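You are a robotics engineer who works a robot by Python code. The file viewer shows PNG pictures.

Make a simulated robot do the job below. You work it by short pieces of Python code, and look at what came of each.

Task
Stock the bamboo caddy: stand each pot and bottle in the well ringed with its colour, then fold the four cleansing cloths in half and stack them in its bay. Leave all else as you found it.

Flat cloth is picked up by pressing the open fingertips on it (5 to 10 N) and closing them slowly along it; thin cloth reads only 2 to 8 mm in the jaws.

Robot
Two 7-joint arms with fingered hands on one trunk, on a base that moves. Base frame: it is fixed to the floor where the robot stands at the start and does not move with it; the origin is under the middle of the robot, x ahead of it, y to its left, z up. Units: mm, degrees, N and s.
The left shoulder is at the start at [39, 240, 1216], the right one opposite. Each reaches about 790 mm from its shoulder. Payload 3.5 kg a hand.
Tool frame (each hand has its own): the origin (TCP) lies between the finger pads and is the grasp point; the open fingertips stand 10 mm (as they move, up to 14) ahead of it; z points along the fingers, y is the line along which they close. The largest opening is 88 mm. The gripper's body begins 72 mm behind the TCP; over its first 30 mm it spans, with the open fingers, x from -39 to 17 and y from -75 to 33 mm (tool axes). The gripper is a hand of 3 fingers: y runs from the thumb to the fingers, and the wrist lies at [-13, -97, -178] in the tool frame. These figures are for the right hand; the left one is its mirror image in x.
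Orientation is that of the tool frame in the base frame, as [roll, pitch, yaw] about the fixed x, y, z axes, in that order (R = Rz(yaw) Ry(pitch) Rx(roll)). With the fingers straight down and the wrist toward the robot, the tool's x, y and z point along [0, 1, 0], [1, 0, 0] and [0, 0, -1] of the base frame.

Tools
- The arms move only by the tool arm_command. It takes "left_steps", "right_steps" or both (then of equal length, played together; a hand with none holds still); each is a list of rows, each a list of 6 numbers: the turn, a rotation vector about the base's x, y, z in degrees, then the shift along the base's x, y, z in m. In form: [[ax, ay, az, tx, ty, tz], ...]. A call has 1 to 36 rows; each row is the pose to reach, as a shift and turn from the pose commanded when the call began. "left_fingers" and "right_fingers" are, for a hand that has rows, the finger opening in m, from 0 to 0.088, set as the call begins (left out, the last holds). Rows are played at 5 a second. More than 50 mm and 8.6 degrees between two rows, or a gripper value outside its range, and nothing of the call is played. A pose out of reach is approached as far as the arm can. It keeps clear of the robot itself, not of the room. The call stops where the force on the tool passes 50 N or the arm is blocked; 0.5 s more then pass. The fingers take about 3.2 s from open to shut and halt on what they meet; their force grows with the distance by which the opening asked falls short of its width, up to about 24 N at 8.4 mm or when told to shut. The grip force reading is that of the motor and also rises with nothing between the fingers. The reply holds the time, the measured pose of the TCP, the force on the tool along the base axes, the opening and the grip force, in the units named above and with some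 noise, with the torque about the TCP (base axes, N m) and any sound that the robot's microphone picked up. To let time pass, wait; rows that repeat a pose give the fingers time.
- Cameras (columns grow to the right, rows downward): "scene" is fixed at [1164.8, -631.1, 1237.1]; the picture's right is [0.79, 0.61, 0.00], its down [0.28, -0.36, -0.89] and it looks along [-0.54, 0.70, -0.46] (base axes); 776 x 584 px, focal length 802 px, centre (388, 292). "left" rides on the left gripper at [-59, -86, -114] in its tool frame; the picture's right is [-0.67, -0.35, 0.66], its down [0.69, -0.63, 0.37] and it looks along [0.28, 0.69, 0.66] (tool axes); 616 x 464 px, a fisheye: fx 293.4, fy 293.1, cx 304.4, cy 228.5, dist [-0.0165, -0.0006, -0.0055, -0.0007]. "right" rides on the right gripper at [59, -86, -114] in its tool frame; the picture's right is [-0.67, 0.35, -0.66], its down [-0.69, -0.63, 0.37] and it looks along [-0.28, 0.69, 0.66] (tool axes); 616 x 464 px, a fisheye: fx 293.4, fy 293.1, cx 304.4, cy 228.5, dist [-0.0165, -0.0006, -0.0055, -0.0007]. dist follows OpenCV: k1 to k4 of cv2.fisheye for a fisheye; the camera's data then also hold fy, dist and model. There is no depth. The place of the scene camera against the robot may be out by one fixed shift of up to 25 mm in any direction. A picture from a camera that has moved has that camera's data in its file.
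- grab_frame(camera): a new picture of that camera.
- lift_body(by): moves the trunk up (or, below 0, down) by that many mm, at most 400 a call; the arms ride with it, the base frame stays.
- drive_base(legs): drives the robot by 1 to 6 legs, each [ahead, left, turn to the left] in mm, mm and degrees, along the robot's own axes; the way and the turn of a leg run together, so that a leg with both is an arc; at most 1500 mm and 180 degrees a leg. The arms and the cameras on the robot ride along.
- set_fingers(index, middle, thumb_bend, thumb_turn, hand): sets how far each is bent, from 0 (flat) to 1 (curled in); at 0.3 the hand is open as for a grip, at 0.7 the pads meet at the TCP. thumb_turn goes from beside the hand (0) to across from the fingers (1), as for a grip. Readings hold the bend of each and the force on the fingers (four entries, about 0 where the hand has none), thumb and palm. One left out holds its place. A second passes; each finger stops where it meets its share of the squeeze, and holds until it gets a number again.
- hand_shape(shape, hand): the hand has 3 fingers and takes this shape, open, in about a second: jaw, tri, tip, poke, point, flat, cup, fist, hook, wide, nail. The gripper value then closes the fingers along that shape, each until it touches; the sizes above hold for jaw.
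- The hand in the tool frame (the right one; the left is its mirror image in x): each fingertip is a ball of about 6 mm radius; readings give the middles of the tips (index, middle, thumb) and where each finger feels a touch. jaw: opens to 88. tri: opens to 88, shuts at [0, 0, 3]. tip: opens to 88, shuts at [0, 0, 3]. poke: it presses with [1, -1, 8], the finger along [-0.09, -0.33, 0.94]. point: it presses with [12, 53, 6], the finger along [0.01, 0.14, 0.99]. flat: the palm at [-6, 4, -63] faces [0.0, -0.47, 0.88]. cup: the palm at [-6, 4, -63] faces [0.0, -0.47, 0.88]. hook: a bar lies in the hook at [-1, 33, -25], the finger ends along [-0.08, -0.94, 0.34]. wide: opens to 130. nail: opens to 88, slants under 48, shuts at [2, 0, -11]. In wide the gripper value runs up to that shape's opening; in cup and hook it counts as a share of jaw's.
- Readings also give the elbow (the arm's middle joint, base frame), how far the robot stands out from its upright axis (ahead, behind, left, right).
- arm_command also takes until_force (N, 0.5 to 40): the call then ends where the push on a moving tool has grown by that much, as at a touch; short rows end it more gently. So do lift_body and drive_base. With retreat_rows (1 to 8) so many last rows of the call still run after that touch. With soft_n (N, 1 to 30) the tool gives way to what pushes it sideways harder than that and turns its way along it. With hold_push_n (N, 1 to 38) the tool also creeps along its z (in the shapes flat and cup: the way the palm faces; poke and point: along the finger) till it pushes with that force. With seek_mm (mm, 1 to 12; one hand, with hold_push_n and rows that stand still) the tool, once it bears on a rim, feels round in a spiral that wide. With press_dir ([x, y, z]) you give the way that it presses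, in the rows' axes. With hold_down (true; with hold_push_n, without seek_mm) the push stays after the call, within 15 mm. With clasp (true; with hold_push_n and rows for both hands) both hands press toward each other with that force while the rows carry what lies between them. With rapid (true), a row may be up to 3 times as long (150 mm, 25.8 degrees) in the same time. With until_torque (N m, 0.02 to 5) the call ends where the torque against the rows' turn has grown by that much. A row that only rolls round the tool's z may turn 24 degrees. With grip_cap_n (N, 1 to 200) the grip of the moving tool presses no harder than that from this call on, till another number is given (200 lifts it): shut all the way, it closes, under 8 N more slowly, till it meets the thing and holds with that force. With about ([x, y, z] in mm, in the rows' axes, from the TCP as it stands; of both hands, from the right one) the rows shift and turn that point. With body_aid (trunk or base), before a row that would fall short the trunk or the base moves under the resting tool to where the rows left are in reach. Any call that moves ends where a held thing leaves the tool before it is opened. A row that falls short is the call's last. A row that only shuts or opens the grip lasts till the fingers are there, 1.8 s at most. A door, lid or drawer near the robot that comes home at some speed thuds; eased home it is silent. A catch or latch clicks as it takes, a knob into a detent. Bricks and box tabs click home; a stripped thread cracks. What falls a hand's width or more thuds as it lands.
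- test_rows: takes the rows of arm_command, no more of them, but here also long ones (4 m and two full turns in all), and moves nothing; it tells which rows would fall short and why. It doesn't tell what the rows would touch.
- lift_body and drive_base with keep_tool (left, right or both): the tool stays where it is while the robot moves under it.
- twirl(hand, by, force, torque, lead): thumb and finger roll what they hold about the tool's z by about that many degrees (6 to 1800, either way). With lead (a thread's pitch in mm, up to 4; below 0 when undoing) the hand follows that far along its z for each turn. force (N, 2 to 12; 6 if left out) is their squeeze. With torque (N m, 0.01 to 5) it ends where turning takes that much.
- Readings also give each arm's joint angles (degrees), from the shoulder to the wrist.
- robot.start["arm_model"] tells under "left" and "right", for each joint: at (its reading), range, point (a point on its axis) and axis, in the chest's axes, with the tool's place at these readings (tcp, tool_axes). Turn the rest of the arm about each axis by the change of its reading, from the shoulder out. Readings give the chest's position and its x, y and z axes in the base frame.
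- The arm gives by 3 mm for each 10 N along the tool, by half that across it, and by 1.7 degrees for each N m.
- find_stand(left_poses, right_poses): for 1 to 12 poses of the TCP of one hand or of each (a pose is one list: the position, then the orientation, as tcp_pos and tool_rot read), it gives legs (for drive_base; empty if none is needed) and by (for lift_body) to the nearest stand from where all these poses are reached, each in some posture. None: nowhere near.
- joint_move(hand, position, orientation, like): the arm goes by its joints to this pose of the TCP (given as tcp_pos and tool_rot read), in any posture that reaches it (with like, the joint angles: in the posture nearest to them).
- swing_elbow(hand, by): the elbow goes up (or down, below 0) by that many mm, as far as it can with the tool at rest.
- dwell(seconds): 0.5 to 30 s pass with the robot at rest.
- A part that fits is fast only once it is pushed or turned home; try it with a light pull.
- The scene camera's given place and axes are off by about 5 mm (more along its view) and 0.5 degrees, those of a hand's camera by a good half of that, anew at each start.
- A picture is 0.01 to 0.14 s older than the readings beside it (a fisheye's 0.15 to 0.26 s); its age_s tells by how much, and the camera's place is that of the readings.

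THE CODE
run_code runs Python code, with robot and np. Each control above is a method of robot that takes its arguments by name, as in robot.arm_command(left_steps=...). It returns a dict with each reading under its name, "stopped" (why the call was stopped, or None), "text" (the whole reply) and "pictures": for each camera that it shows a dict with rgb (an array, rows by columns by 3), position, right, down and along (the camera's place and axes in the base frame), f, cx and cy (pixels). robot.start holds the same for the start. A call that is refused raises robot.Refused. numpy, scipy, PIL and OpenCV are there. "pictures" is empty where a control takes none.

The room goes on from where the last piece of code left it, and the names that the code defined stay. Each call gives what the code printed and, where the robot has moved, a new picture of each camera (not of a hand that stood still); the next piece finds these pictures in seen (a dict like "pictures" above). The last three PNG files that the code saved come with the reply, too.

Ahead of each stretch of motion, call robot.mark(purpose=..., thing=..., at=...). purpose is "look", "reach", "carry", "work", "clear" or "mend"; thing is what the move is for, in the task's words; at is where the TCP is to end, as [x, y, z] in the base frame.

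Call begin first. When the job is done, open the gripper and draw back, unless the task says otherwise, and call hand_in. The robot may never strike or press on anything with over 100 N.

Request:
begin()

```text
The code runs in /workdir/runs/start0.
t: 0.0
left_tcp_pos: [492.3, 265.0, 933.7]
left_tool_rot: [-179.9, 0.1, 90.1]
left_wrist_force: [0.0, 0.0, 0.0]
left_moment: [0.0, 0.0, 0.0]
left_gripper_width: 87.6
left_grip_force: 0.0
left_shape: jaw
left_bend: [0.3, 0.3, 0.3, 0.97]
left_finger forces: [0.1, 0.0, 0.0, 0.0, 0.0, 0.0]
left_fingertips: [[-5.2, 48.6, 2.3], [9.0, 50.0, 2.5], [0.3, -50.0, 1.2]]
left_joint angles: [22.1, 17.3, 2.4, 113.4, 51.7, -114.6, 48.2]
left_elbow: [161.0, 321.0, 951.0]
right_tcp_pos: [441.6, -188.8, 949.9]
right_tool_rot: [-180.0, 0.0, 90.1]
right_wrist_force: [0.0, 0.0, 0.0]
right_moment: [0.0, 0.0, 0.0]
right_gripper_width: 87.6
right_grip_force: 0.1
right_shape: jaw
right_bend: [0.3, 0.3, 0.3, 0.97]
right_finger forces: [0.1, 0.1, 0.0, 0.1, 0.0, 0.1]
right_fingertips: [[4.2, 48.0, 1.7], [-8.8, 51.0, 2.7], [0.2, -50.0, 1.4]]
right_joint angles: [18.8, -7.6, 2.5, 125.9, 36.4, -127.6, 42.9]
right_elbow: [134.0, -194.0, 932.0]
trunk travel left (down, up): [-292.0, 162.0]
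robot x, y, heading: [2.4, -0.8, -0.1]
stands out: [560.0, 230.0, 380.0, 300.0]
chest position: [-6.0, 0.6, 1216.7]
chest axes: [[0.9973, 0.0, -0.0733], [0.0, 1.0, -0.0005], [0.0733, 0.0005, 0.9973]]
at 0 s; pictures: scene, right, left
```

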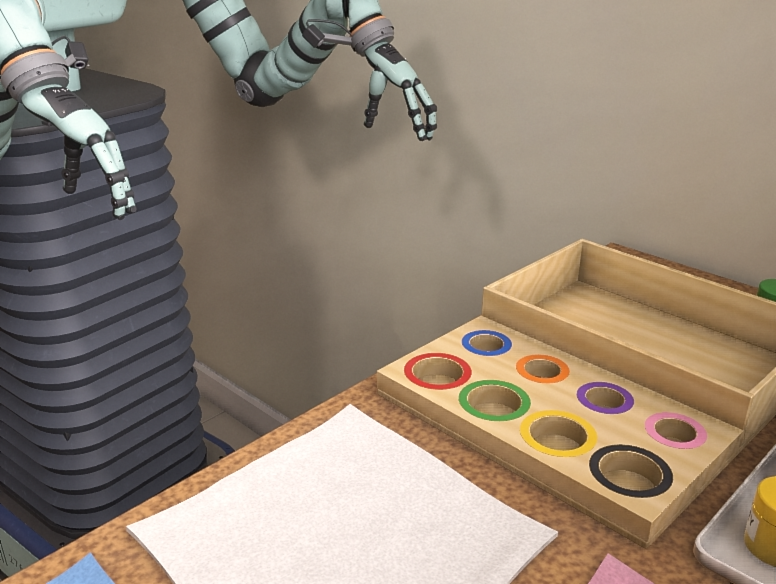

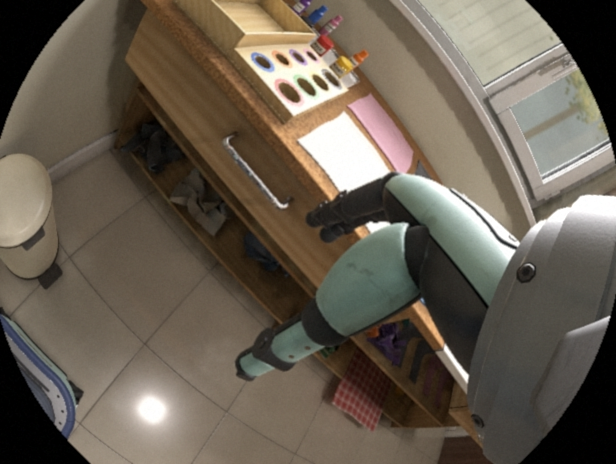

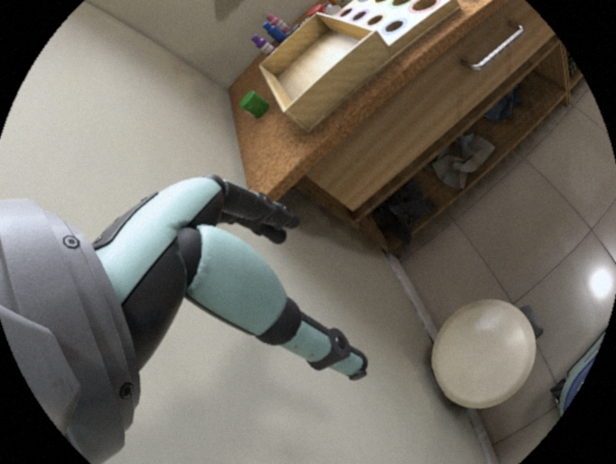

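```python
import cv2, json
from PIL import Image
S=robot.start
print(S.keys())
for k,p in S['pictures'].items():
    print(k,{a:(b if a!='rgb' else b.shape) for a,b in p.items()})
print(json.dumps(S['arm_model'],default=lambda o:o.tolist() if hasattr(o,'tolist') else str(o)))
import os
print(os.getcwd(), os.listdir('.'))
def save(img,name,s=1,box=None):
    im=Image.fromarray(np.asarray(img).astype(np.uint8))
    if box is not None: im=im.crop(box)
    if s!=1: im=im.resize((int(im.width*s),int(im.height*s)),Image.LANCZOS)
    im.save(name)
save(S['pictures']['scene']['rgb'],'a_scene.png',2)
save(S['pictures']['right']['rgb'],'a_right.png',4,(150,0,470,260))
save(S['pictures']['left']['rgb'],'a_left.png',4,(200,0,560,220))
```

```text
dict_keys(['stopped', 'text', 't', 'left_tcp_pos', 'left_tool_rot', 'left_wrist_force', 'left_moment', 'left_gripper_width', 'left_grip_force', 'left_shape', 'left_bend', 'left_finger forces', 'left_fingertips', 'left_joint angles', 'left_elbow', 'right_tcp_pos', 'right_tool_rot', 'right_wrist_force', 'right_moment', 'right_gripper_width', 'right_grip_force', 'right_shape', 'right_bend', 'right_finger forces', 'right_fingertips', 'right_joint angles', 'right_elbow', 'trunk travel left (down, up)', 'robot x, y, heading', 'stands out', 'chest position', 'chest axes', 'pictures', 'arm_model'])
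scene {'position': array([1164.8, -631.1, 1237.1]), 'right': array([0.7903, 0.6127, 0.    ]), 'down': array([ 0.2818, -0.3634, -0.888 ]), 'along': array([-0.5441,  0.7018, -0.4599]), 'f': 802.3, 'cx': 388.0, 'cy': 292.0, 'age_s': 0.016, 'rgb': (584, 776, 3)}
right {'position': array([ 356.1, -130.8, 1064.6]), 'right': array([ 0.3497, -0.6704,  0.6544]), 'down': array([-0.6289, -0.6857, -0.3664]), 'along': array([ 0.6943, -0.2834, -0.6615]), 'f': 293.4, 'cx': 304.4, 'cy': 228.5, 'fy': 293.1, 'dist': array([-0.0165, -0.0006, -0.0055, -0.0007]), 'model': 'fisheye', 'age_s': 0.161, 'rgb': (464, 616, 3)}
left {'position': array([ 406.8,  206.7, 1048.3]), 'right': array([-0.3486, -0.6713, -0.6541]), 'down': array([-0.6311,  0.684 , -0.3658]), 'along': array([ 0.693 ,  0.2853, -0.6621]), 'f': 293.4, 'cx': 304.4, 'cy': 228.5, 'fy': 293.1, 'dist': array([-0.0165, -0.0006, -0.0055, -0.0007]), 'model': 'fisheye', 'age_s': 0.188, 'rgb': (464, 616, 3)}
{"left": {"at": [22.12, 17.29, 2.41, 113.43, 51.74, -114.57, 48.15], "range": [[-66.0, 170.0], [-23.0, 147.0], [-147.0, 147.0], [2.0, 144.0], [-164.0, 164.0], [-164.0, 164.0], [-172.0, 172.0]], "point": [[37.5, 172.4, 1.1], [45.0, 239.4, 2.6], [79.1, 264.3, -77.2], [185.6, 320.4, -252.7], [270.1, 310.9, -208.3], [405.8, 276.9, -73.3], [442.1, 276.9, -114.7]], "axis": [[0.0006, -0.9552, -0.296], [0.9257, -0.1114, 0.3616], [-0.3784, -0.276, 0.8836], [0.0402, -0.9585, -0.2822], [-0.6981, 0.1751, -0.6943], [-0.8137, -0.5793, -0.0484], [-0.6594, -0.0001, 0.7518]], "slides": [false, false, false, false, false, false, false], "tcp": [515.6, 264.1, -243.5], "tool_axes": [[-0.0019, 1.0, -0.0016], [0.9972, 0.002, 0.0742], [0.0742, -0.0014, -0.9972]]}, "right": {"at": [18.83, -7.6, 2.45, 125.89, 36.42, -127.6, 42.93], "range": [[-66.0, 170.0], [-23.0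, 147.0], [-147.0, 147.0], [2.0, 144.0], [-164.0, 164.0], [-164.0, 164.0], [-172.0, 172.0]], "point": [[37.5, -173.6, 1.0], [43.9, -240.7, 2.0], [70.6, -227.4, -83.3], [160.2, -194.9, -273.5], [237.8, -194.5, -217.2], [354.0, -202.9, -61.5], [390.3, -202.8, -102.8]], "axis": [[-0.0006, -0.9555, 0.2951], [-0.9458, -0.0953, -0.3104], [0.295, 0.1471, -0.9441], [0.095, -0.9877, -0.1242], [0.5973, -0.0432, 0.8008], [0.7743, -0.6327, 0.0128], [0.6601, 0.0021, -0.7512]], "slides": [false, false, false, false, false, false, false], "tcp": [463.9, -189.8, -231.5], "tool_axes": [[-0.0017, 1.0, 0.0013], [0.9972, 0.0016, 0.0751], [0.0751, 0.0014, -0.9972]]}}
/workdir/runs/start0 ['now.json', '.link', '.new', '.mark', '.shown', 'printed.txt', 'pics']
at 0 s; pictures: a_scene.png, a_right.png, a_left.png
```

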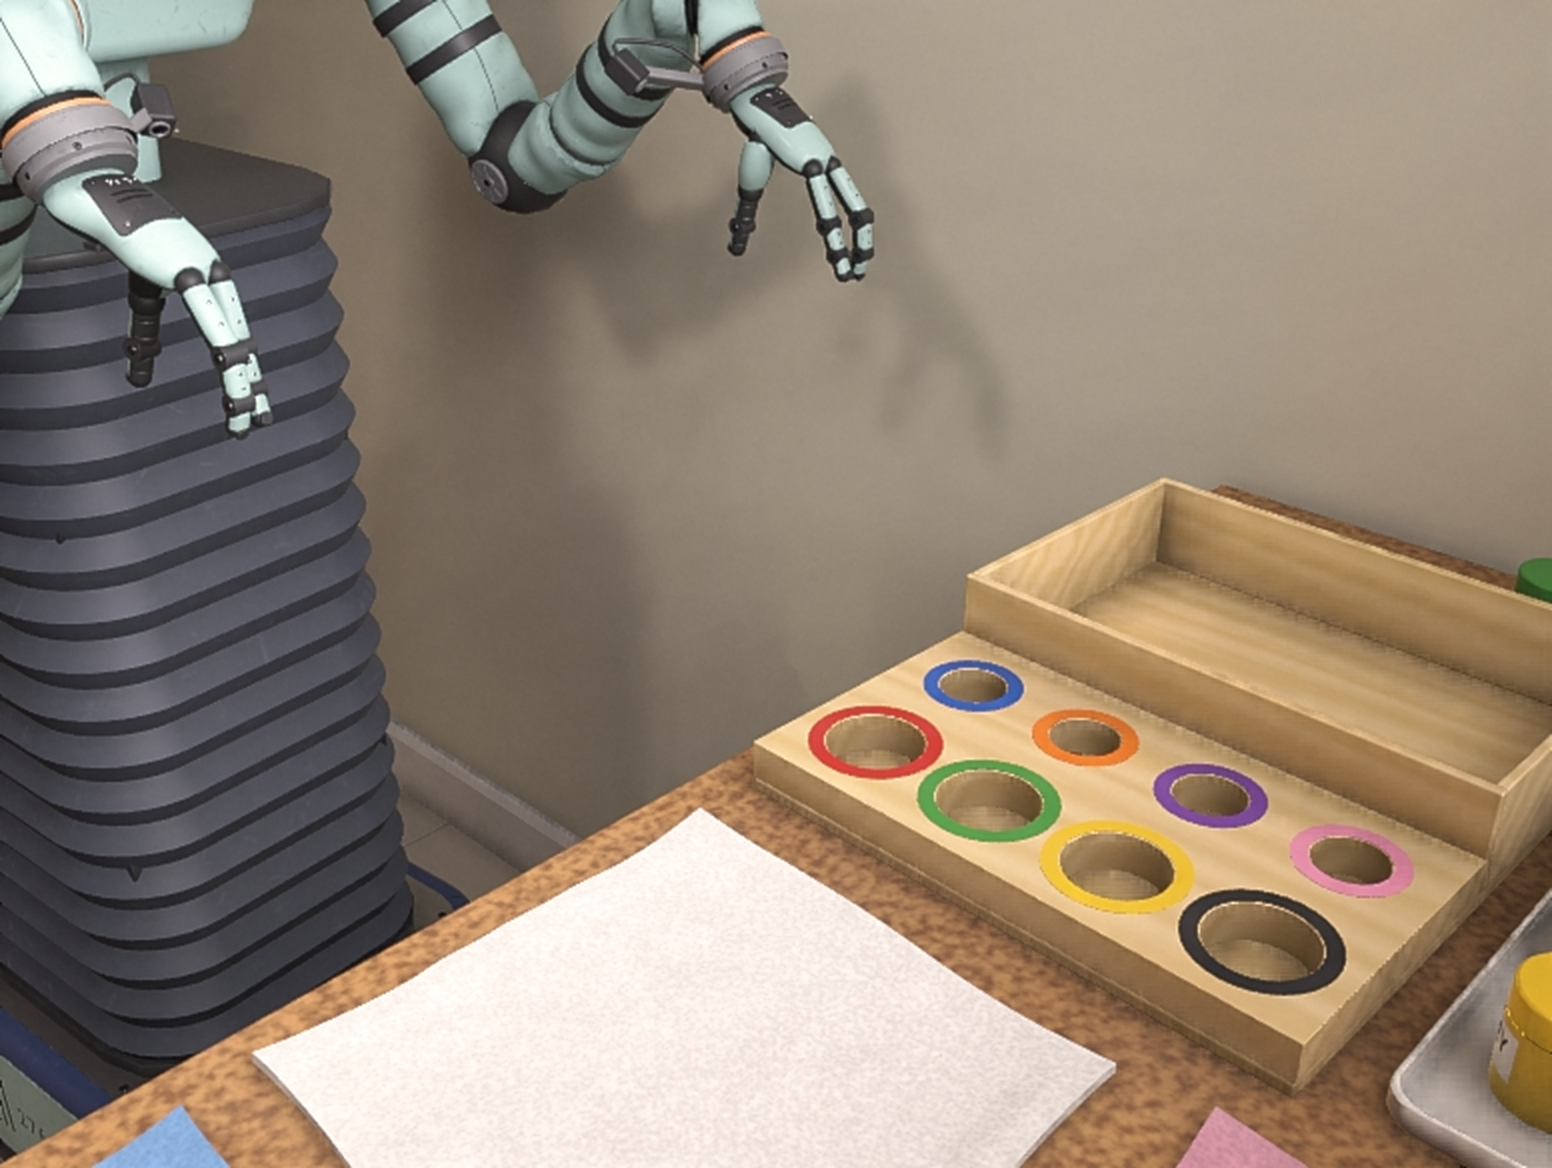

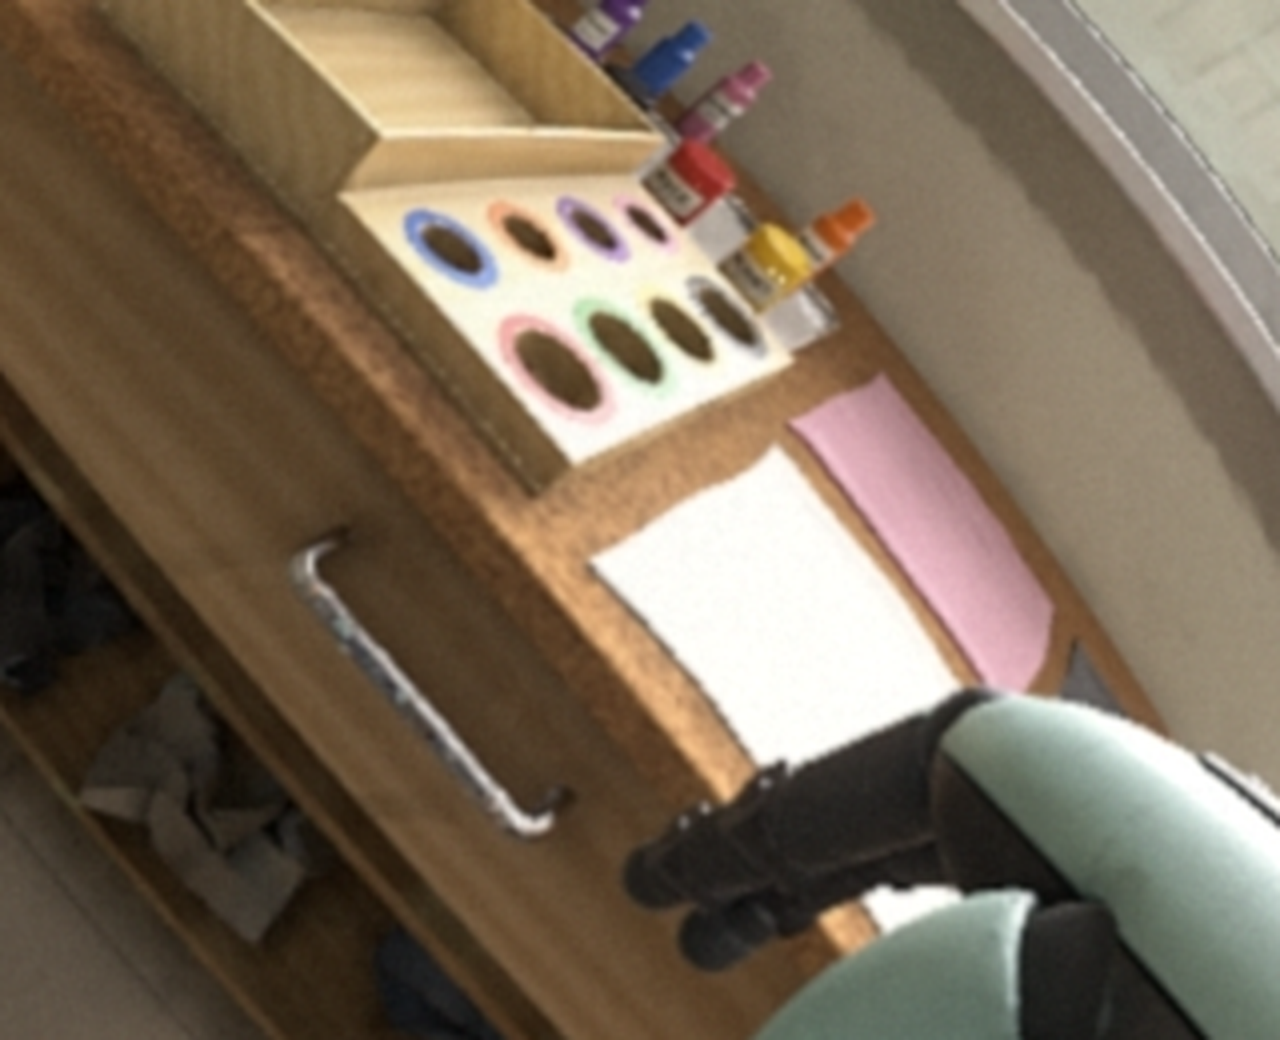

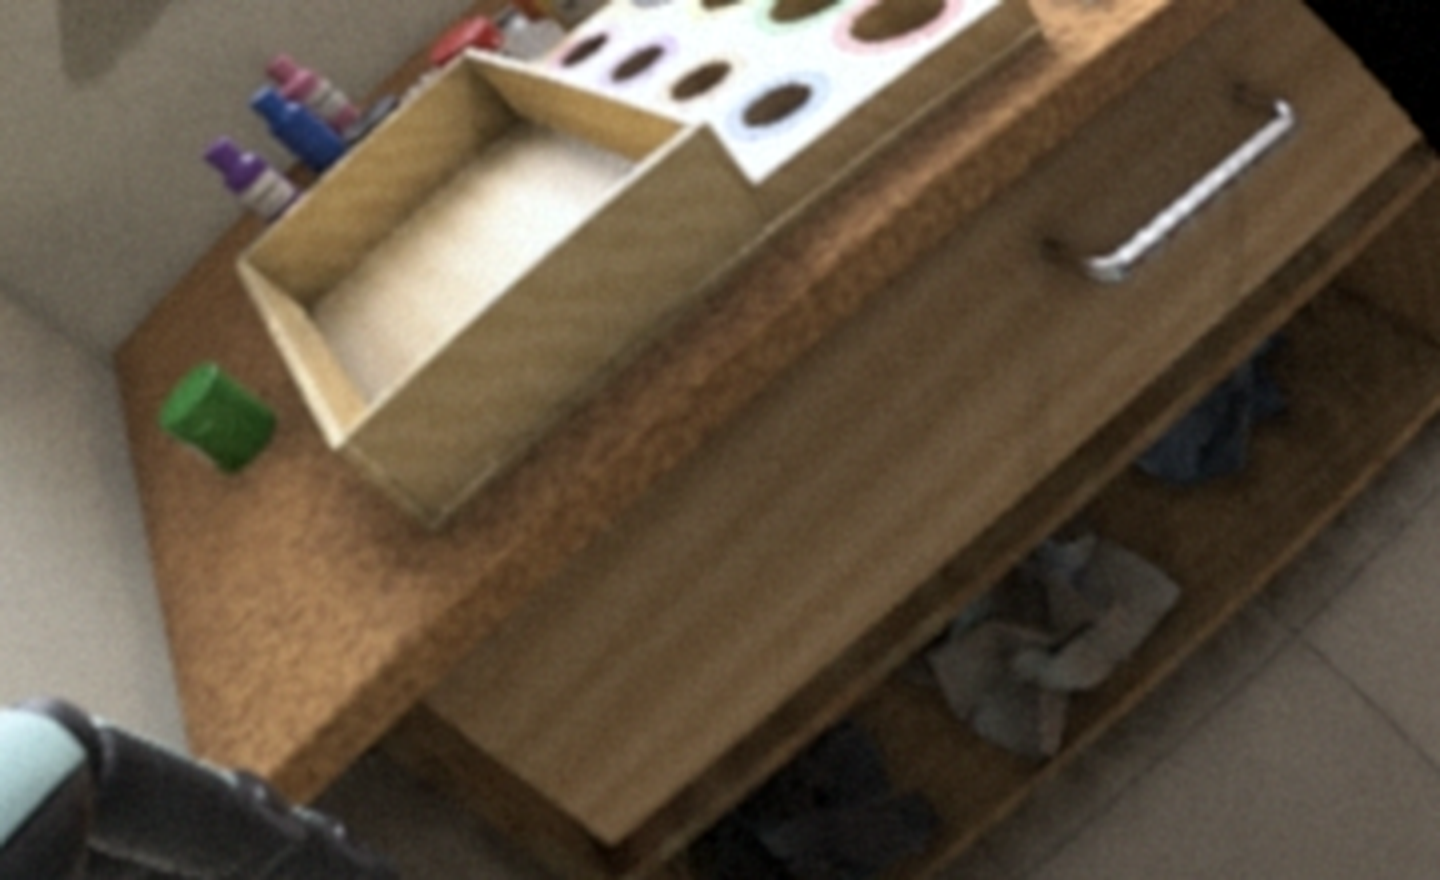

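```python
from scipy.spatial.transform import Rotation as Rot
from scipy.optimize import least_squares
def camR(p): return np.array([p['right'],p['down'],p['along']],float)
def proj(p,P):
    P=np.atleast_2d(np.asarray(P,float)); c=(P-np.asarray(p['position']))@camR(p).T
    if p.get('model')=='fisheye':
        r=np.hypot(c[:,0],c[:,1]); th=np.arctan2(r,c[:,2]); k=p['dist']
        td=th*(1+k[0]*th**2+k[1]*th**4+k[2]*th**6+k[3]*th**8)
        s=td/np.maximum(r,1e-9)
        uv=np.c_[p['f']*c[:,0]*s+p['cx'],p['fy']*c[:,1]*s+p['cy']]
        uv[th>1.45]=-1e4
        return uv
    uv=np.c_[p['f']*c[:,0]/c[:,2]+p['cx'],p['f']*c[:,1]/c[:,2]+p['cy']]
    uv[c[:,2]<=0]=-1e4
    return uv
def ray(p,uv):
    uv=np.atleast_2d(np.asarray(uv,float))
    if p.get('model')=='fisheye':
        x=(uv[:,0]-p['cx'])/p['f']; y=(uv[:,1]-p['cy'])/p['fy']; td=np.hypot(x,y); th=td.copy(); k=p['dist']
        for _ in range(20):
            f=th*(1+k[0]*th**2+k[1]*th**4+k[2]*th**6+k[3]*th**8)-td
            th=th-f/(1+3*k[0]*th**2+5*k[1]*th**4+7*k[2]*th**6+9*k[3]*th**8)
        s=np.sin(th)/np.maximum(td,1e-9); d=np.c_[x*s,y*s,np.cos(th)]
    else:
        d=np.c_[(uv[:,0]-p['cx'])/p['f'],(uv[:,1]-p['cy'])/p['f'],np.ones(len(uv))]
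    d=d@camR(p); return d/np.linalg.norm(d,axis=1)[:,None]
def onz(p,uv,z):
    d=ray(p,uv); o=np.asarray(p['position'],float); return o+d*((z-o[2])/d[:,2])[:,None]
def tri(obs):
    A=np.zeros((3,3)); b=np.zeros(3)
    for p,uv in obs:
        d=ray(p,uv)[0]; M=np.eye(3)-np.outer(d,d); A+=M; b+=M@np.asarray(p['position'])
    X=np.linalg.solve(A,b)
    return X,[float(np.round(np.linalg.norm(np.cross(X-p['position'],ray(p,uv)[0])),1)) for p,uv in obs]
P0=S['pictures']; sc=P0['scene']
def R_(u,v): return (150+(u+.5)/4-.5,(v+.5)/4-.5)
def L_(u,v): return (200+(u+.5)/4-.5,(v+.5)/4-.5)
def S_(u,v): return ((u+.5)/2-.5,(v+.5)/2-.5)
F={'blue':[S_(973,686),R_(451,249),L_(777,105)],
'orange':[S_(1085,738),R_(529,237),L_(701,80)],
'purple':[S_(1211,795),R_(595,229),L_(638,63)],
'pink':[S_(1351,860),R_(648,224),L_(585,50)],
'red':[S_(875,741),R_(557,369),L_(898,18)],
'baycorner_near_right':[S_(968,575),R_(380,136),L_(706,121)],
'baycorner_far_right':[S_(1500,793),R_(657,138),L_(468,52)],
'deck_near_left':[S_(964,632),R_(343,196),L_(757,183)],
}
for k,(a,b,c) in F.items():
    print(k,'all',*[np.round(x,1) for x in tri([(sc,a),(P0['right'],b),(P0['left'],c)])],'hands',*[np.round(x,1) for x in tri([(P0['right'],b),(P0['left'],c)])])
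def tool(r,h):
    return np.array(r[h+'_tcp_pos'],float),Rot.from_euler('xyz',r[h+'_tool_rot'],degrees=True).as_matrix()
for h in ['left','right']:
    t,R=tool(S,h); tips=t+np.array(S[h+'_fingertips'])@R.T
    print(h,np.round(proj(sc,tips)*2+.5,1), np.round(proj(P0[h],tips),1))
```

```text
blue all [820.5 -12.4 823.9] [9.8 5.1 5.2] hands [824.9  -9.  825.6] [0.8 0.8]
orange all [887.8 -20.8 824.3] [9.9 5.5 4.9] hands [891.7 -17.6 826.6] [1. 1.]
purple all [955.6 -29.2 824.7] [9.6 5.8 4.7] hands [961.1 -26.4 826.6] [1.7 1.7]
pink all [1023.   -37.4  824.8] [9.8 5.8 5.1] hands [1030.2  -34.9  826.4] [1.7 1.7]
red all [811.7 -86.5 823.7] [9.1 5.2 4.7] hands [816.1 -83.4 824.8] [1.5 1.5]
baycorner_near_right all [785.1  35.4 857.1] [9.7 4.8 5.3] hands [789.2  38.8 859.3] [0.5 0.5]
baycorner_far_right all [1065.3    3.9  855.9] [10.   5.   5.1] hands [1068.     6.7  859.5] [0.2 0.2]
deck_near_left all [786.7  32.7 823.4] [9.3 5.2 5.1] hands [791.8  36.1 824.6] [1.3 1.3]
left [[853.2 253.4]
 [866.7 249.6]
 [746.4 227. ]] [[295.  219.9]
 [280.2 233.8]
 [358.9 364.2]]
right [[263.8 395.1]
 [246.1 405.6]
 [145.  357.2]] [[314.7 221.4]
 [328.3 232.9]
 [248.3 364.1]]
at 0 s; pictures: none, as the robot has not moved
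```

```python
save(sc['rgb'],'b1.png',10,(355,95,450,150))
save(sc['rgb'],'b2.png',10,(55,165,150,230))
save(sc['rgb'],'b3.png',4,(360,220,776,560))
```

```text
at 0 s; pictures: b1.png, b2.png, b3.png
```

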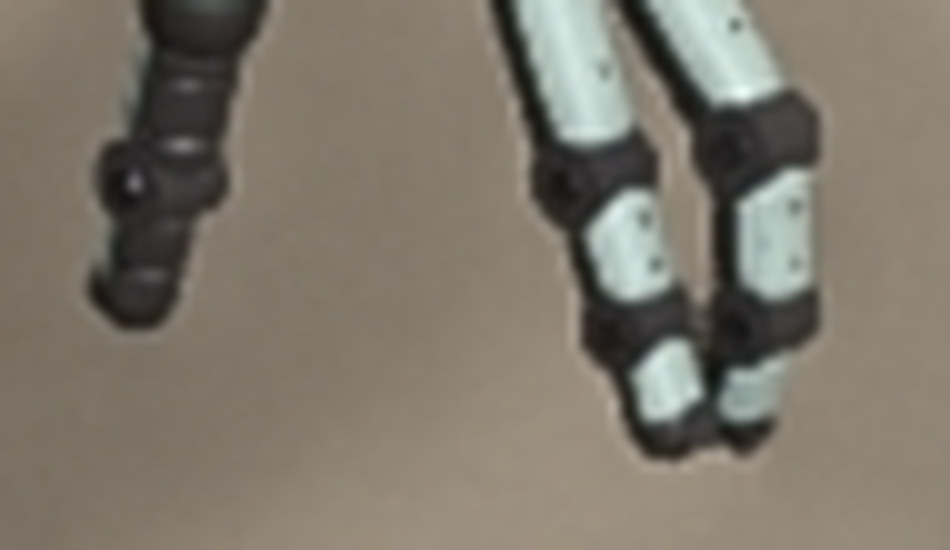

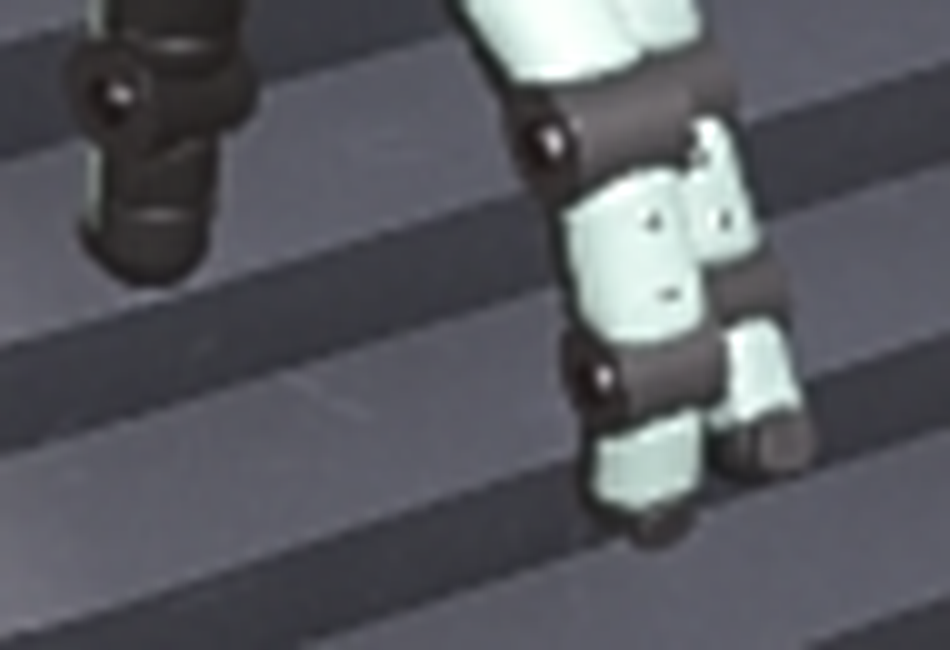

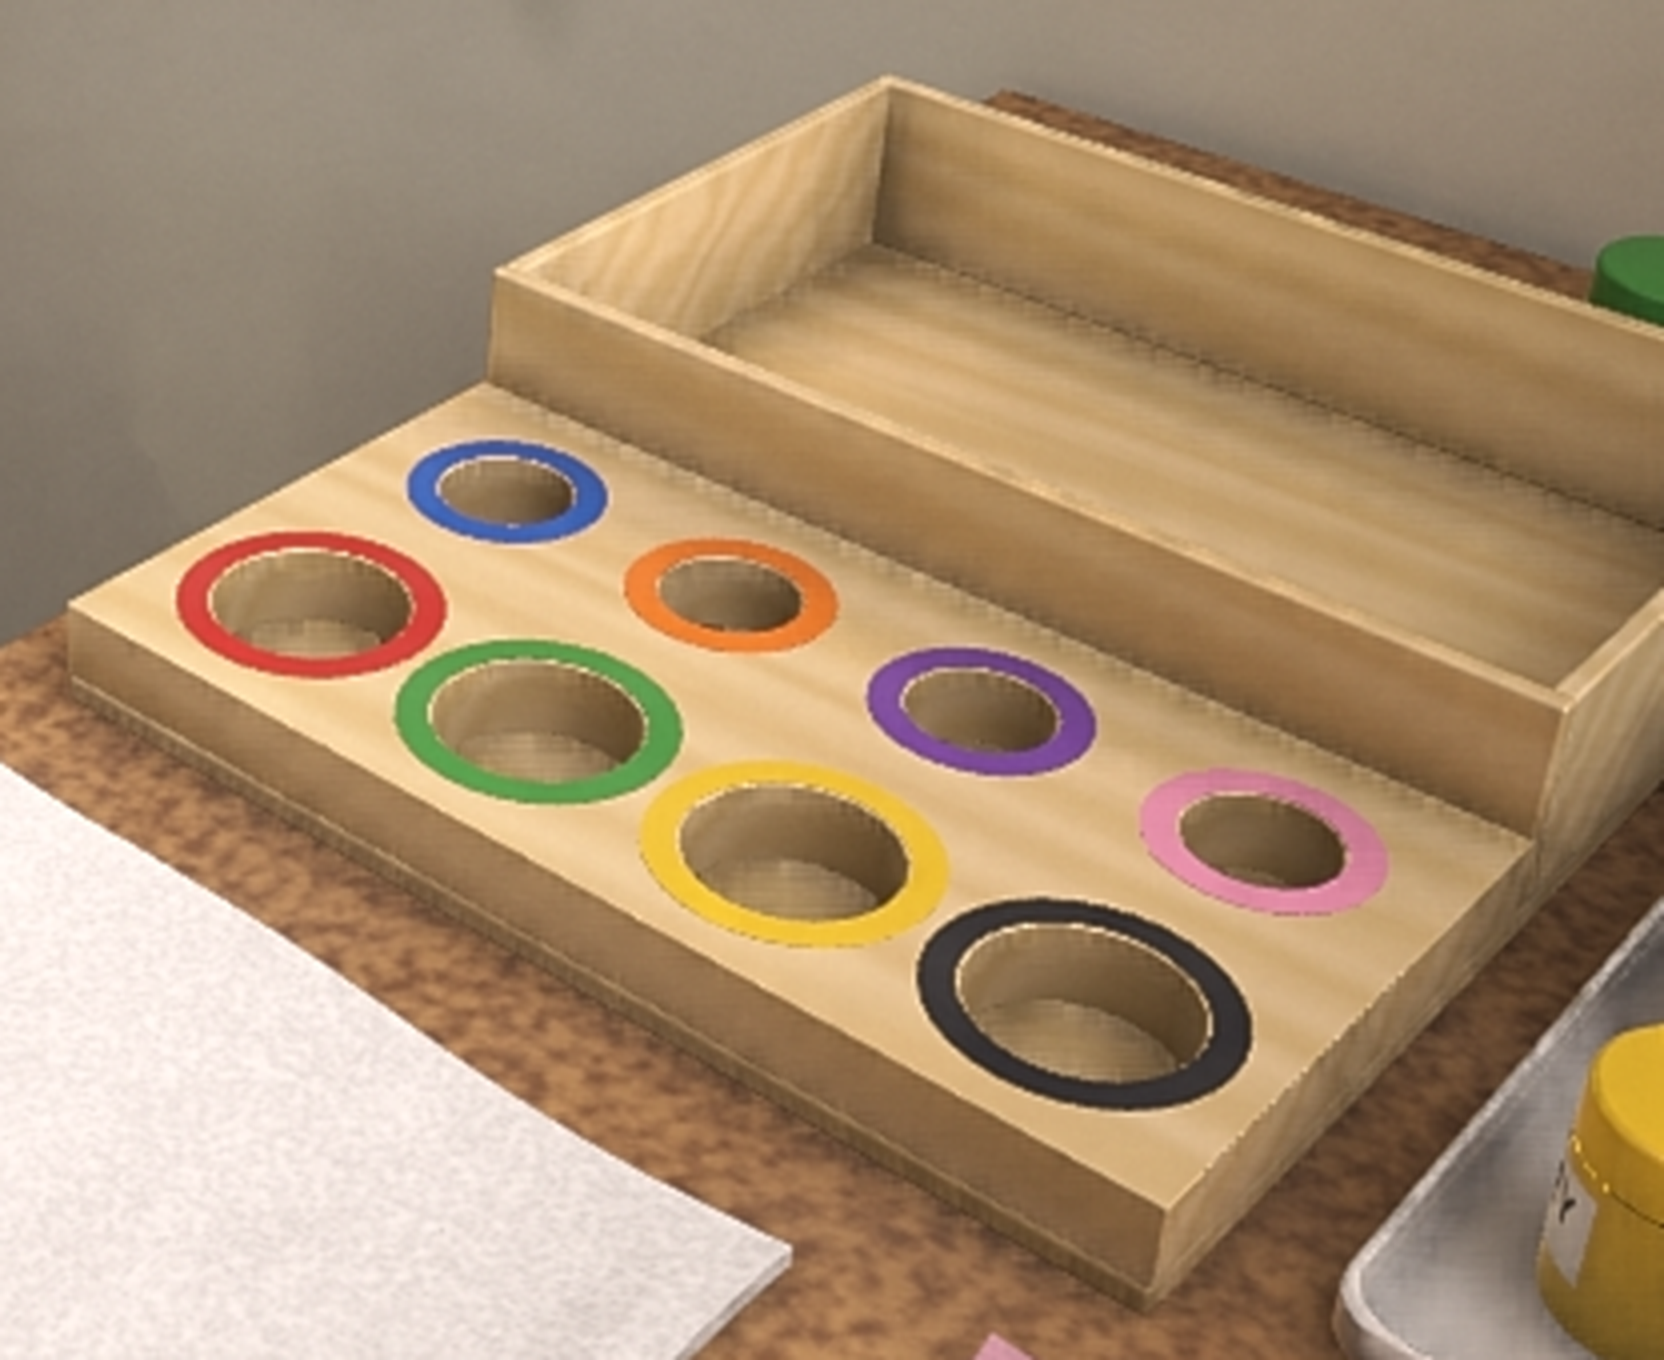

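```python
def Z(x0,y0,s): return lambda u,v:(x0+(u+.5)/s-.5,y0+(v+.5)/s-.5)
b1=Z(355,95,10); b2=Z(55,165,10); b3=Z(360,220,4)
tl,Rl=tool(S,'left'); tr,Rr=tool(S,'right')
tipsL=tl+np.array(S['left_fingertips'])@Rl.T; tipsR=tr+np.array(S['right_fingertips'])@Rr.T
tipobs=[(tipsL[0],b1(672,415)),(tipsL[1],b1(738,405)),(tipsL[2],b1(138,285)),(tipsR[0],b2(765,428)),(tipsR[1],b2(648,492)),(tipsR[2],b2(152,232))]
def adj(p,x):
    q=dict(p); R=Rot.from_rotvec(np.radians(x[3:6])).as_matrix()
    q['position']=np.asarray(p['position'])+x[:3]
    for k in ['right','down','along']: q[k]=R@np.asarray(p[k])
    return q
keys=list(F)
def res(x):
    cs=[adj(sc,x[:6]),adj(P0['right'],x[6:12]),adj(P0['left'],x[12:18])]
    r=[x[:3]/15,x[3:6]/.4,x[6:9]/2,x[9:12]/.25,x[12:15]/2,x[15:18]/.25]
    for P,uv in tipobs: r.append((proj(cs[0],P)[0]-uv)/1.0)
    for i,k in enumerate(keys):
        X=x[18+3*i:21+3*i]
        for c,uv in zip(cs,F[k]): r.append((proj(c,X)[0]-uv)/.6)
    return np.concatenate(r)
x0=np.r_[np.zeros(18),np.concatenate([tri([(P0['right'],F[k][1]),(P0['left'],F[k][2])])[0] for k in keys])]
o=least_squares(res,x0); print(np.round(o.x[:18].reshape(3,6),2),o.cost); print(dict(zip(keys,np.round(o.x[18:].reshape(-1,3),1).tolist())))
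SCX=o.x[:6].copy(); sca=adj(sc,SCX)
for n,a,b in [('deckFL',b3(70,604),b3(70,697)),('deckFR',b3(1166,1212),b3(1150,1312))]:
    X=onz(sca,a,826)[0]; 
    for z in range(790,805,2): print(n,np.round(X,1),z,np.round(onz(sca,b,z)[0],1))
def ortho(p,z,xr,yr,s=1.0,grid=50,name=None):
    xs=np.arange(xr[1],xr[0],-1/s); ys=np.arange(yr[1],yr[0],-1/s)
    X,Y=np.meshgrid(xs,ys,indexing='ij')
    uv=proj(p,np.c_[X.ravel(),Y.ravel(),np.full(X.size,z)]).astype(np.float32)
    im=cv2.remap(np.ascontiguousarray(p['rgb']),uv[:,0].reshape(X.shape),uv[:,1].reshape(X.shape),cv2.INTER_CUBIC)
    if grid:
        ov=im.copy()
        for x in range(int(np.ceil(xr[0]/grid)*grid),int(xr[1]),grid):
            v=int(round((xr[1]-x)*s)); cv2.line(ov,(0,v),(im.shape[1],v),(0,255,255),1)
        for y in range(int(np.ceil(yr[0]/grid)*grid),int(yr[1]),grid):
            u=int(round((yr[1]-y)*s)); cv2.line(ov,(u,0),(u,im.shape[0]),(0,255,255),1)
        im=cv2.addWeighted(im,.7,ov,.3,0)
        for x in range(int(np.ceil(xr[0]/grid)*grid),int(xr[1]),grid):
            cv2.putText(im,str(x),(0,int((xr[1]-x)*s)),0,.4,(0,255,255),1)
        for y in range(int(np.ceil(yr[0]/grid)*grid),int(yr[1]),grid):
            cv2.putText(im,str(y),(int((yr[1]-y)*s),12),0,.4,(0,255,255),1)
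    if name: save(im,name)
    return im
ortho(sca,797,(650,1450),(-800,600),1,name='o1.png');
ortho(P0['right'],797,(650,1550),(-1000,400),1,name='o2.png');
ortho(P0['left'],797,(650,1550),(-500,700),1,name='o3.png');
```

```text
[[ 8.100e+00 -1.790e+00  1.139e+01  2.900e-01 -3.000e-02  1.000e-02]
 [-1.090e+00 -3.000e-02 -3.200e-01  6.000e-02  5.000e-02 -1.800e-01]
 [-1.260e+00 -2.050e+00  9.400e-01 -2.100e-01 -2.000e-02 -4.000e-02]] 9.812199454814515
{'blue': [820.4, -11.4, 827.8], 'orange': [888.9, -20.1, 827.7], 'purple': [957.8, -28.7, 828.2], 'pink': [1026.0, -37.3, 828.2], 'red': [810.5, -85.1, 827.7], 'baycorner_near_right': [785.4, 36.4, 861.3], 'baycorner_far_right': [1069.9, 3.9, 859.3], 'deck_near_left': [786.6, 33.9, 827.7]}
deckFL [ 763.5 -119.7  826. ] 790 [ 755.3 -109.6  790. ]
deckFL [ 763.5 -119.7  826. ] 792 [ 757.1 -111.8  792. ]
deckFL [ 763.5 -119.7  826. ] 794 [ 758.9 -114.1  794. ]
deckFL [ 763.5 -119.7  826. ] 796 [ 760.8 -116.4  796. ]
deckFL [ 763.5 -119.7  826. ] 798 [ 762.6 -118.7  798. ]
deckFL [ 763.5 -119.7  826. ] 800 [ 764.4 -121.   800. ]
deckFL [ 763.5 -119.7  826. ] 802 [ 766.2 -123.2  802. ]
deckFL [ 763.5 -119.7  826. ] 804 [ 768.  -125.5  804. ]
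deckFR [1051.9 -156.5  826. ] 790 [1049.6 -144.2  790. ]
deckFR [1051.9 -156.5  826. ] 792 [1050.1 -146.3  792. ]
deckFR [1051.9 -156.5  826. ] 794 [1050.6 -148.4  794. ]
deckFR [1051.9 -156.5  826. ] 796 [1051.2 -150.6  796. ]
deckFR [1051.9 -156.5  826. ] 798 [1051.7 -152.7  798. ]
deckFR [1051.9 -156.5  826. ] 800 [1052.2 -154.8  800. ]
deckFR [1051.9 -156.5  826. ] 802 [1052.8 -157.   802. ]
deckFR [1051.9 -156.5  826. ] 804 [1053.3 -159.1  804. ]
at 0 s; pictures: o1.png, o2.png, o3.png
```

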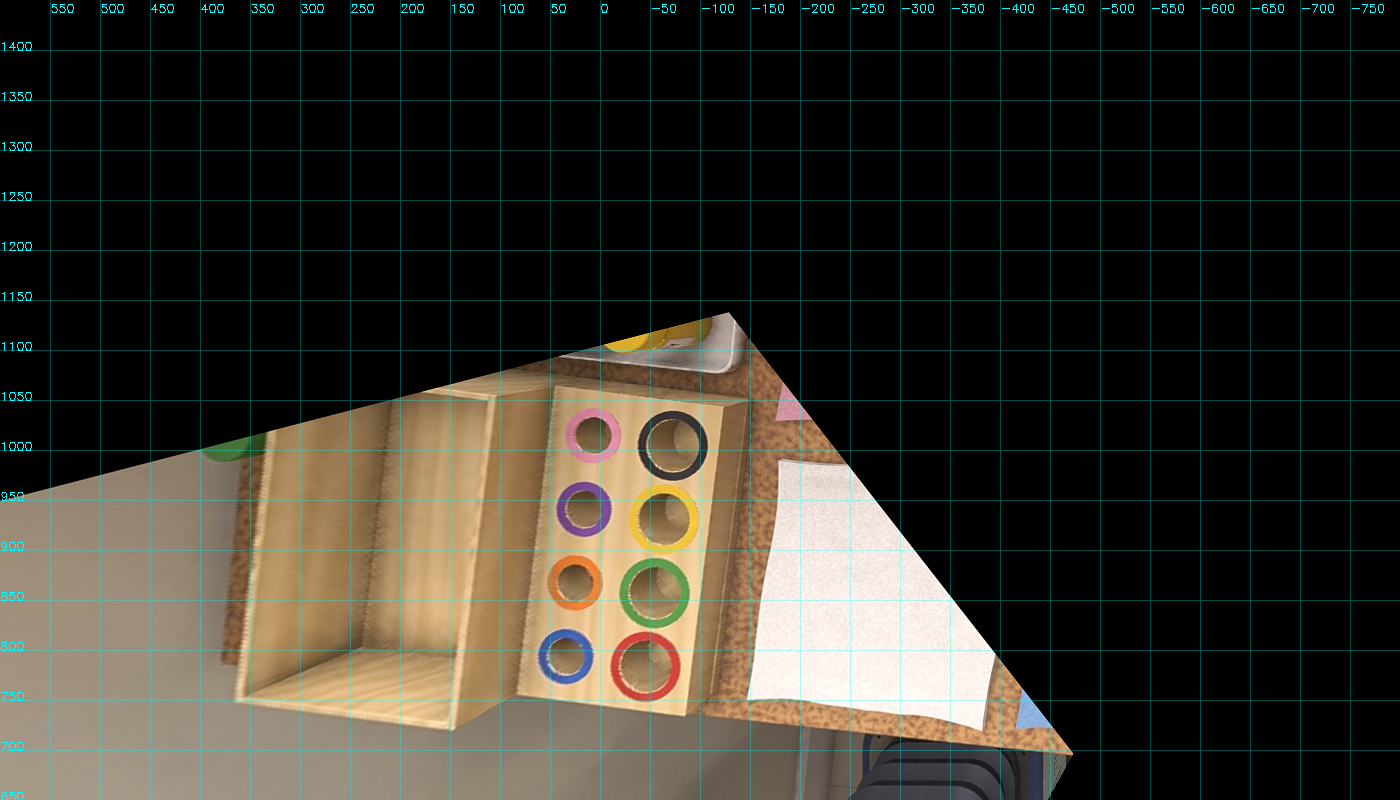

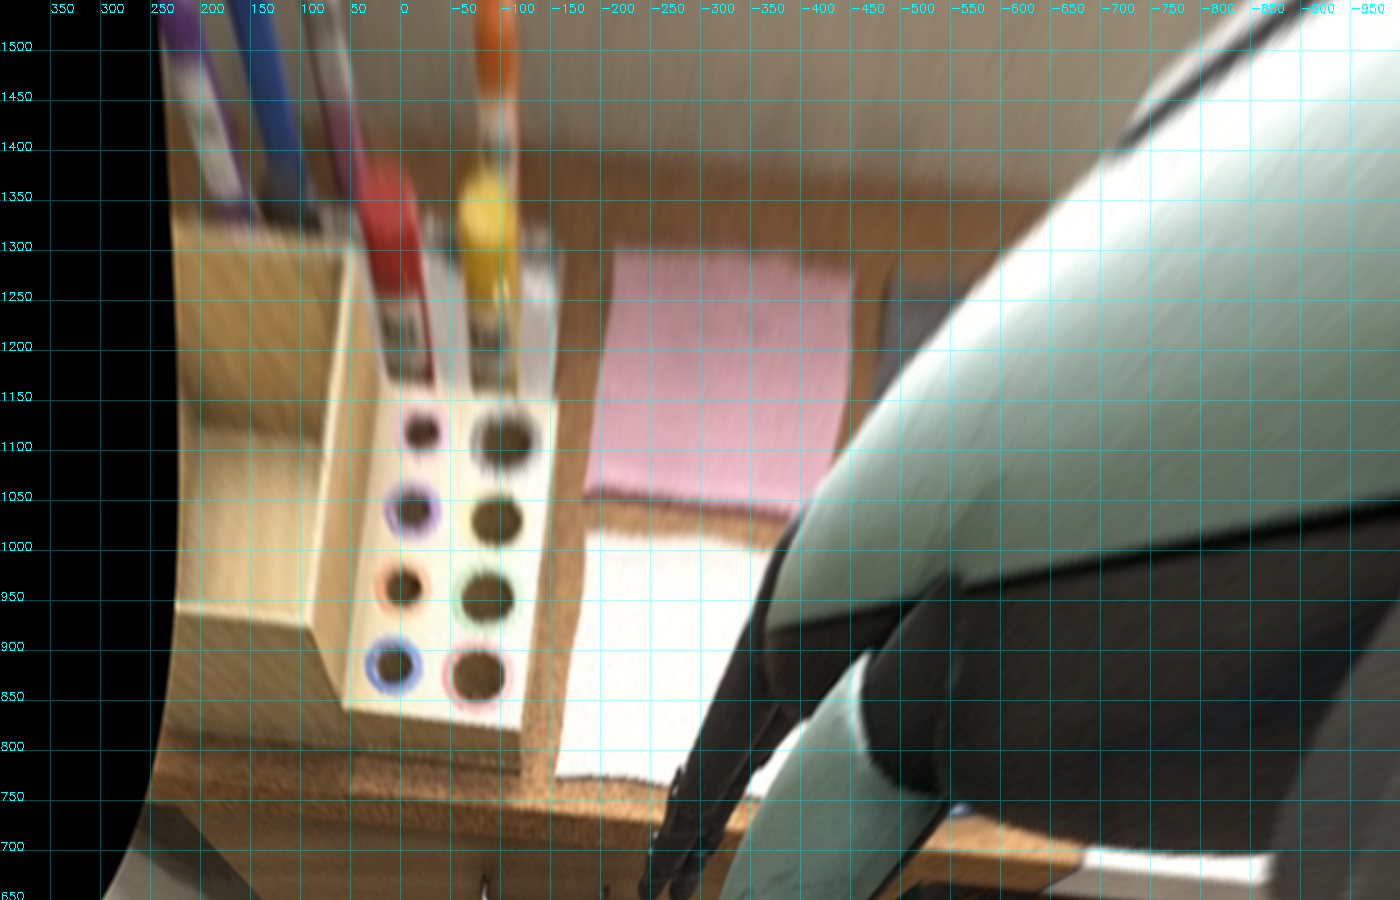

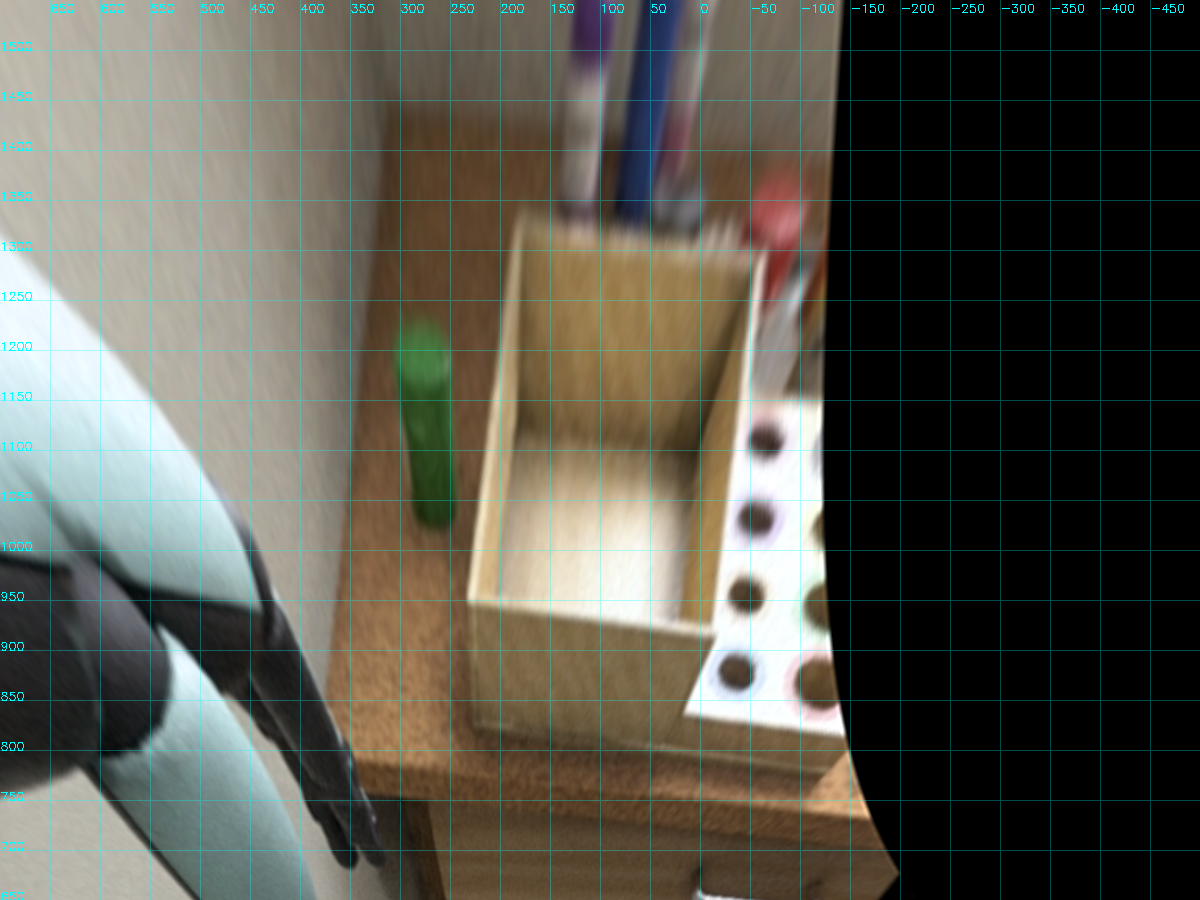

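```python
def Rz(a): return Rot.from_euler('z',a,degrees=True).as_matrix()
def Ry(a): return Rot.from_euler('y',a,degrees=True).as_matrix()
def Rx(a): return Rot.from_euler('x',a,degrees=True).as_matrix()
RD=np.array([[0,1,0],[1,0,0],[0,0,-1.]]).T
def ori(yaw=0,tilt=0,roll=0):
    # fingers down, wrist toward robot; tilt>0: fingers point forward
    return Rz(yaw)@Ry(-tilt)@Rx(roll)@RD
def eul(R): return Rot.from_matrix(R).as_euler('xyz',degrees=True).tolist()
def pose(p,R): return [float(v) for v in p]+eul(R)
for tilt in [0,20,40,60]:
    r=robot.find_stand(left_poses=[pose([1250,100,870],ori(-7,tilt))]); print(tilt,r if not isinstance(r,dict) else {k:v for k,v in r.items() if k!='pictures'})
# bottle tops
tops={'purple':(R_(632,5),L_(217,150)),'blue':(R_(700,33),L_(262,97)),'pink':(R_(762,70),L_(278,65)),'red':(R_(708,163),L_(462,38))}
cR=adj(P0['right'],o.x[6:12]); cL=adj(P0['left'],o.x[12:18])
for k,(a,b) in tops.items(): print(k,*[np.round(v,1) for v in tri([(cR,a),(cL,b)])])
ortho(P0['right'],0,(-200,1300),(-900,900),.7,100,name='o2.png');
ortho(P0['left'],0,(-200,1300),(-900,900),.7,100,name='o3.png');
ortho(sca,0,(-700,800),(-500,1300),.7,100,name='o1.png');
```

```text
0 {'stopped': None, 'text': 'legs: [[525.0, -225.0, 0.0], [0.0, 0.0, -15.0]]\nby: -200.0', 'legs': [[525.0, -225.0, 0.0], [0.0, 0.0, -15.0]], 'by': -200.0}
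20 {'stopped': None, 'text': 'legs: [[525.0, -150.0, 0.0]]\nby: -200.0', 'legs': [[525.0, -150.0, 0.0]], 'by': -200.0}
40 {'stopped': None, 'text': 'legs: [[525.0, -150.0, 0.0]]\nby: -200.0', 'legs': [[525.0, -150.0, 0.0]], 'by': -200.0}
60 {'stopped': None, 'text': 'legs: [[525.0, -150.0, 0.0]]\nby: -200.0', 'legs': [[525.0, -150.0, 0.0]], 'by': -200.0}
purple [1240.2  128.6  882.1] [8.2 8.2]
blue [1252.9   78.2  891.6] [0.2 0.2]
pink [1334.4   38.6  887.9] [1.7 1.7]
red [1130.2  -19.7  853.2] [0.3 0.3]
at 0 s; pictures: scene, o2.png, o3.png, o1.png
```

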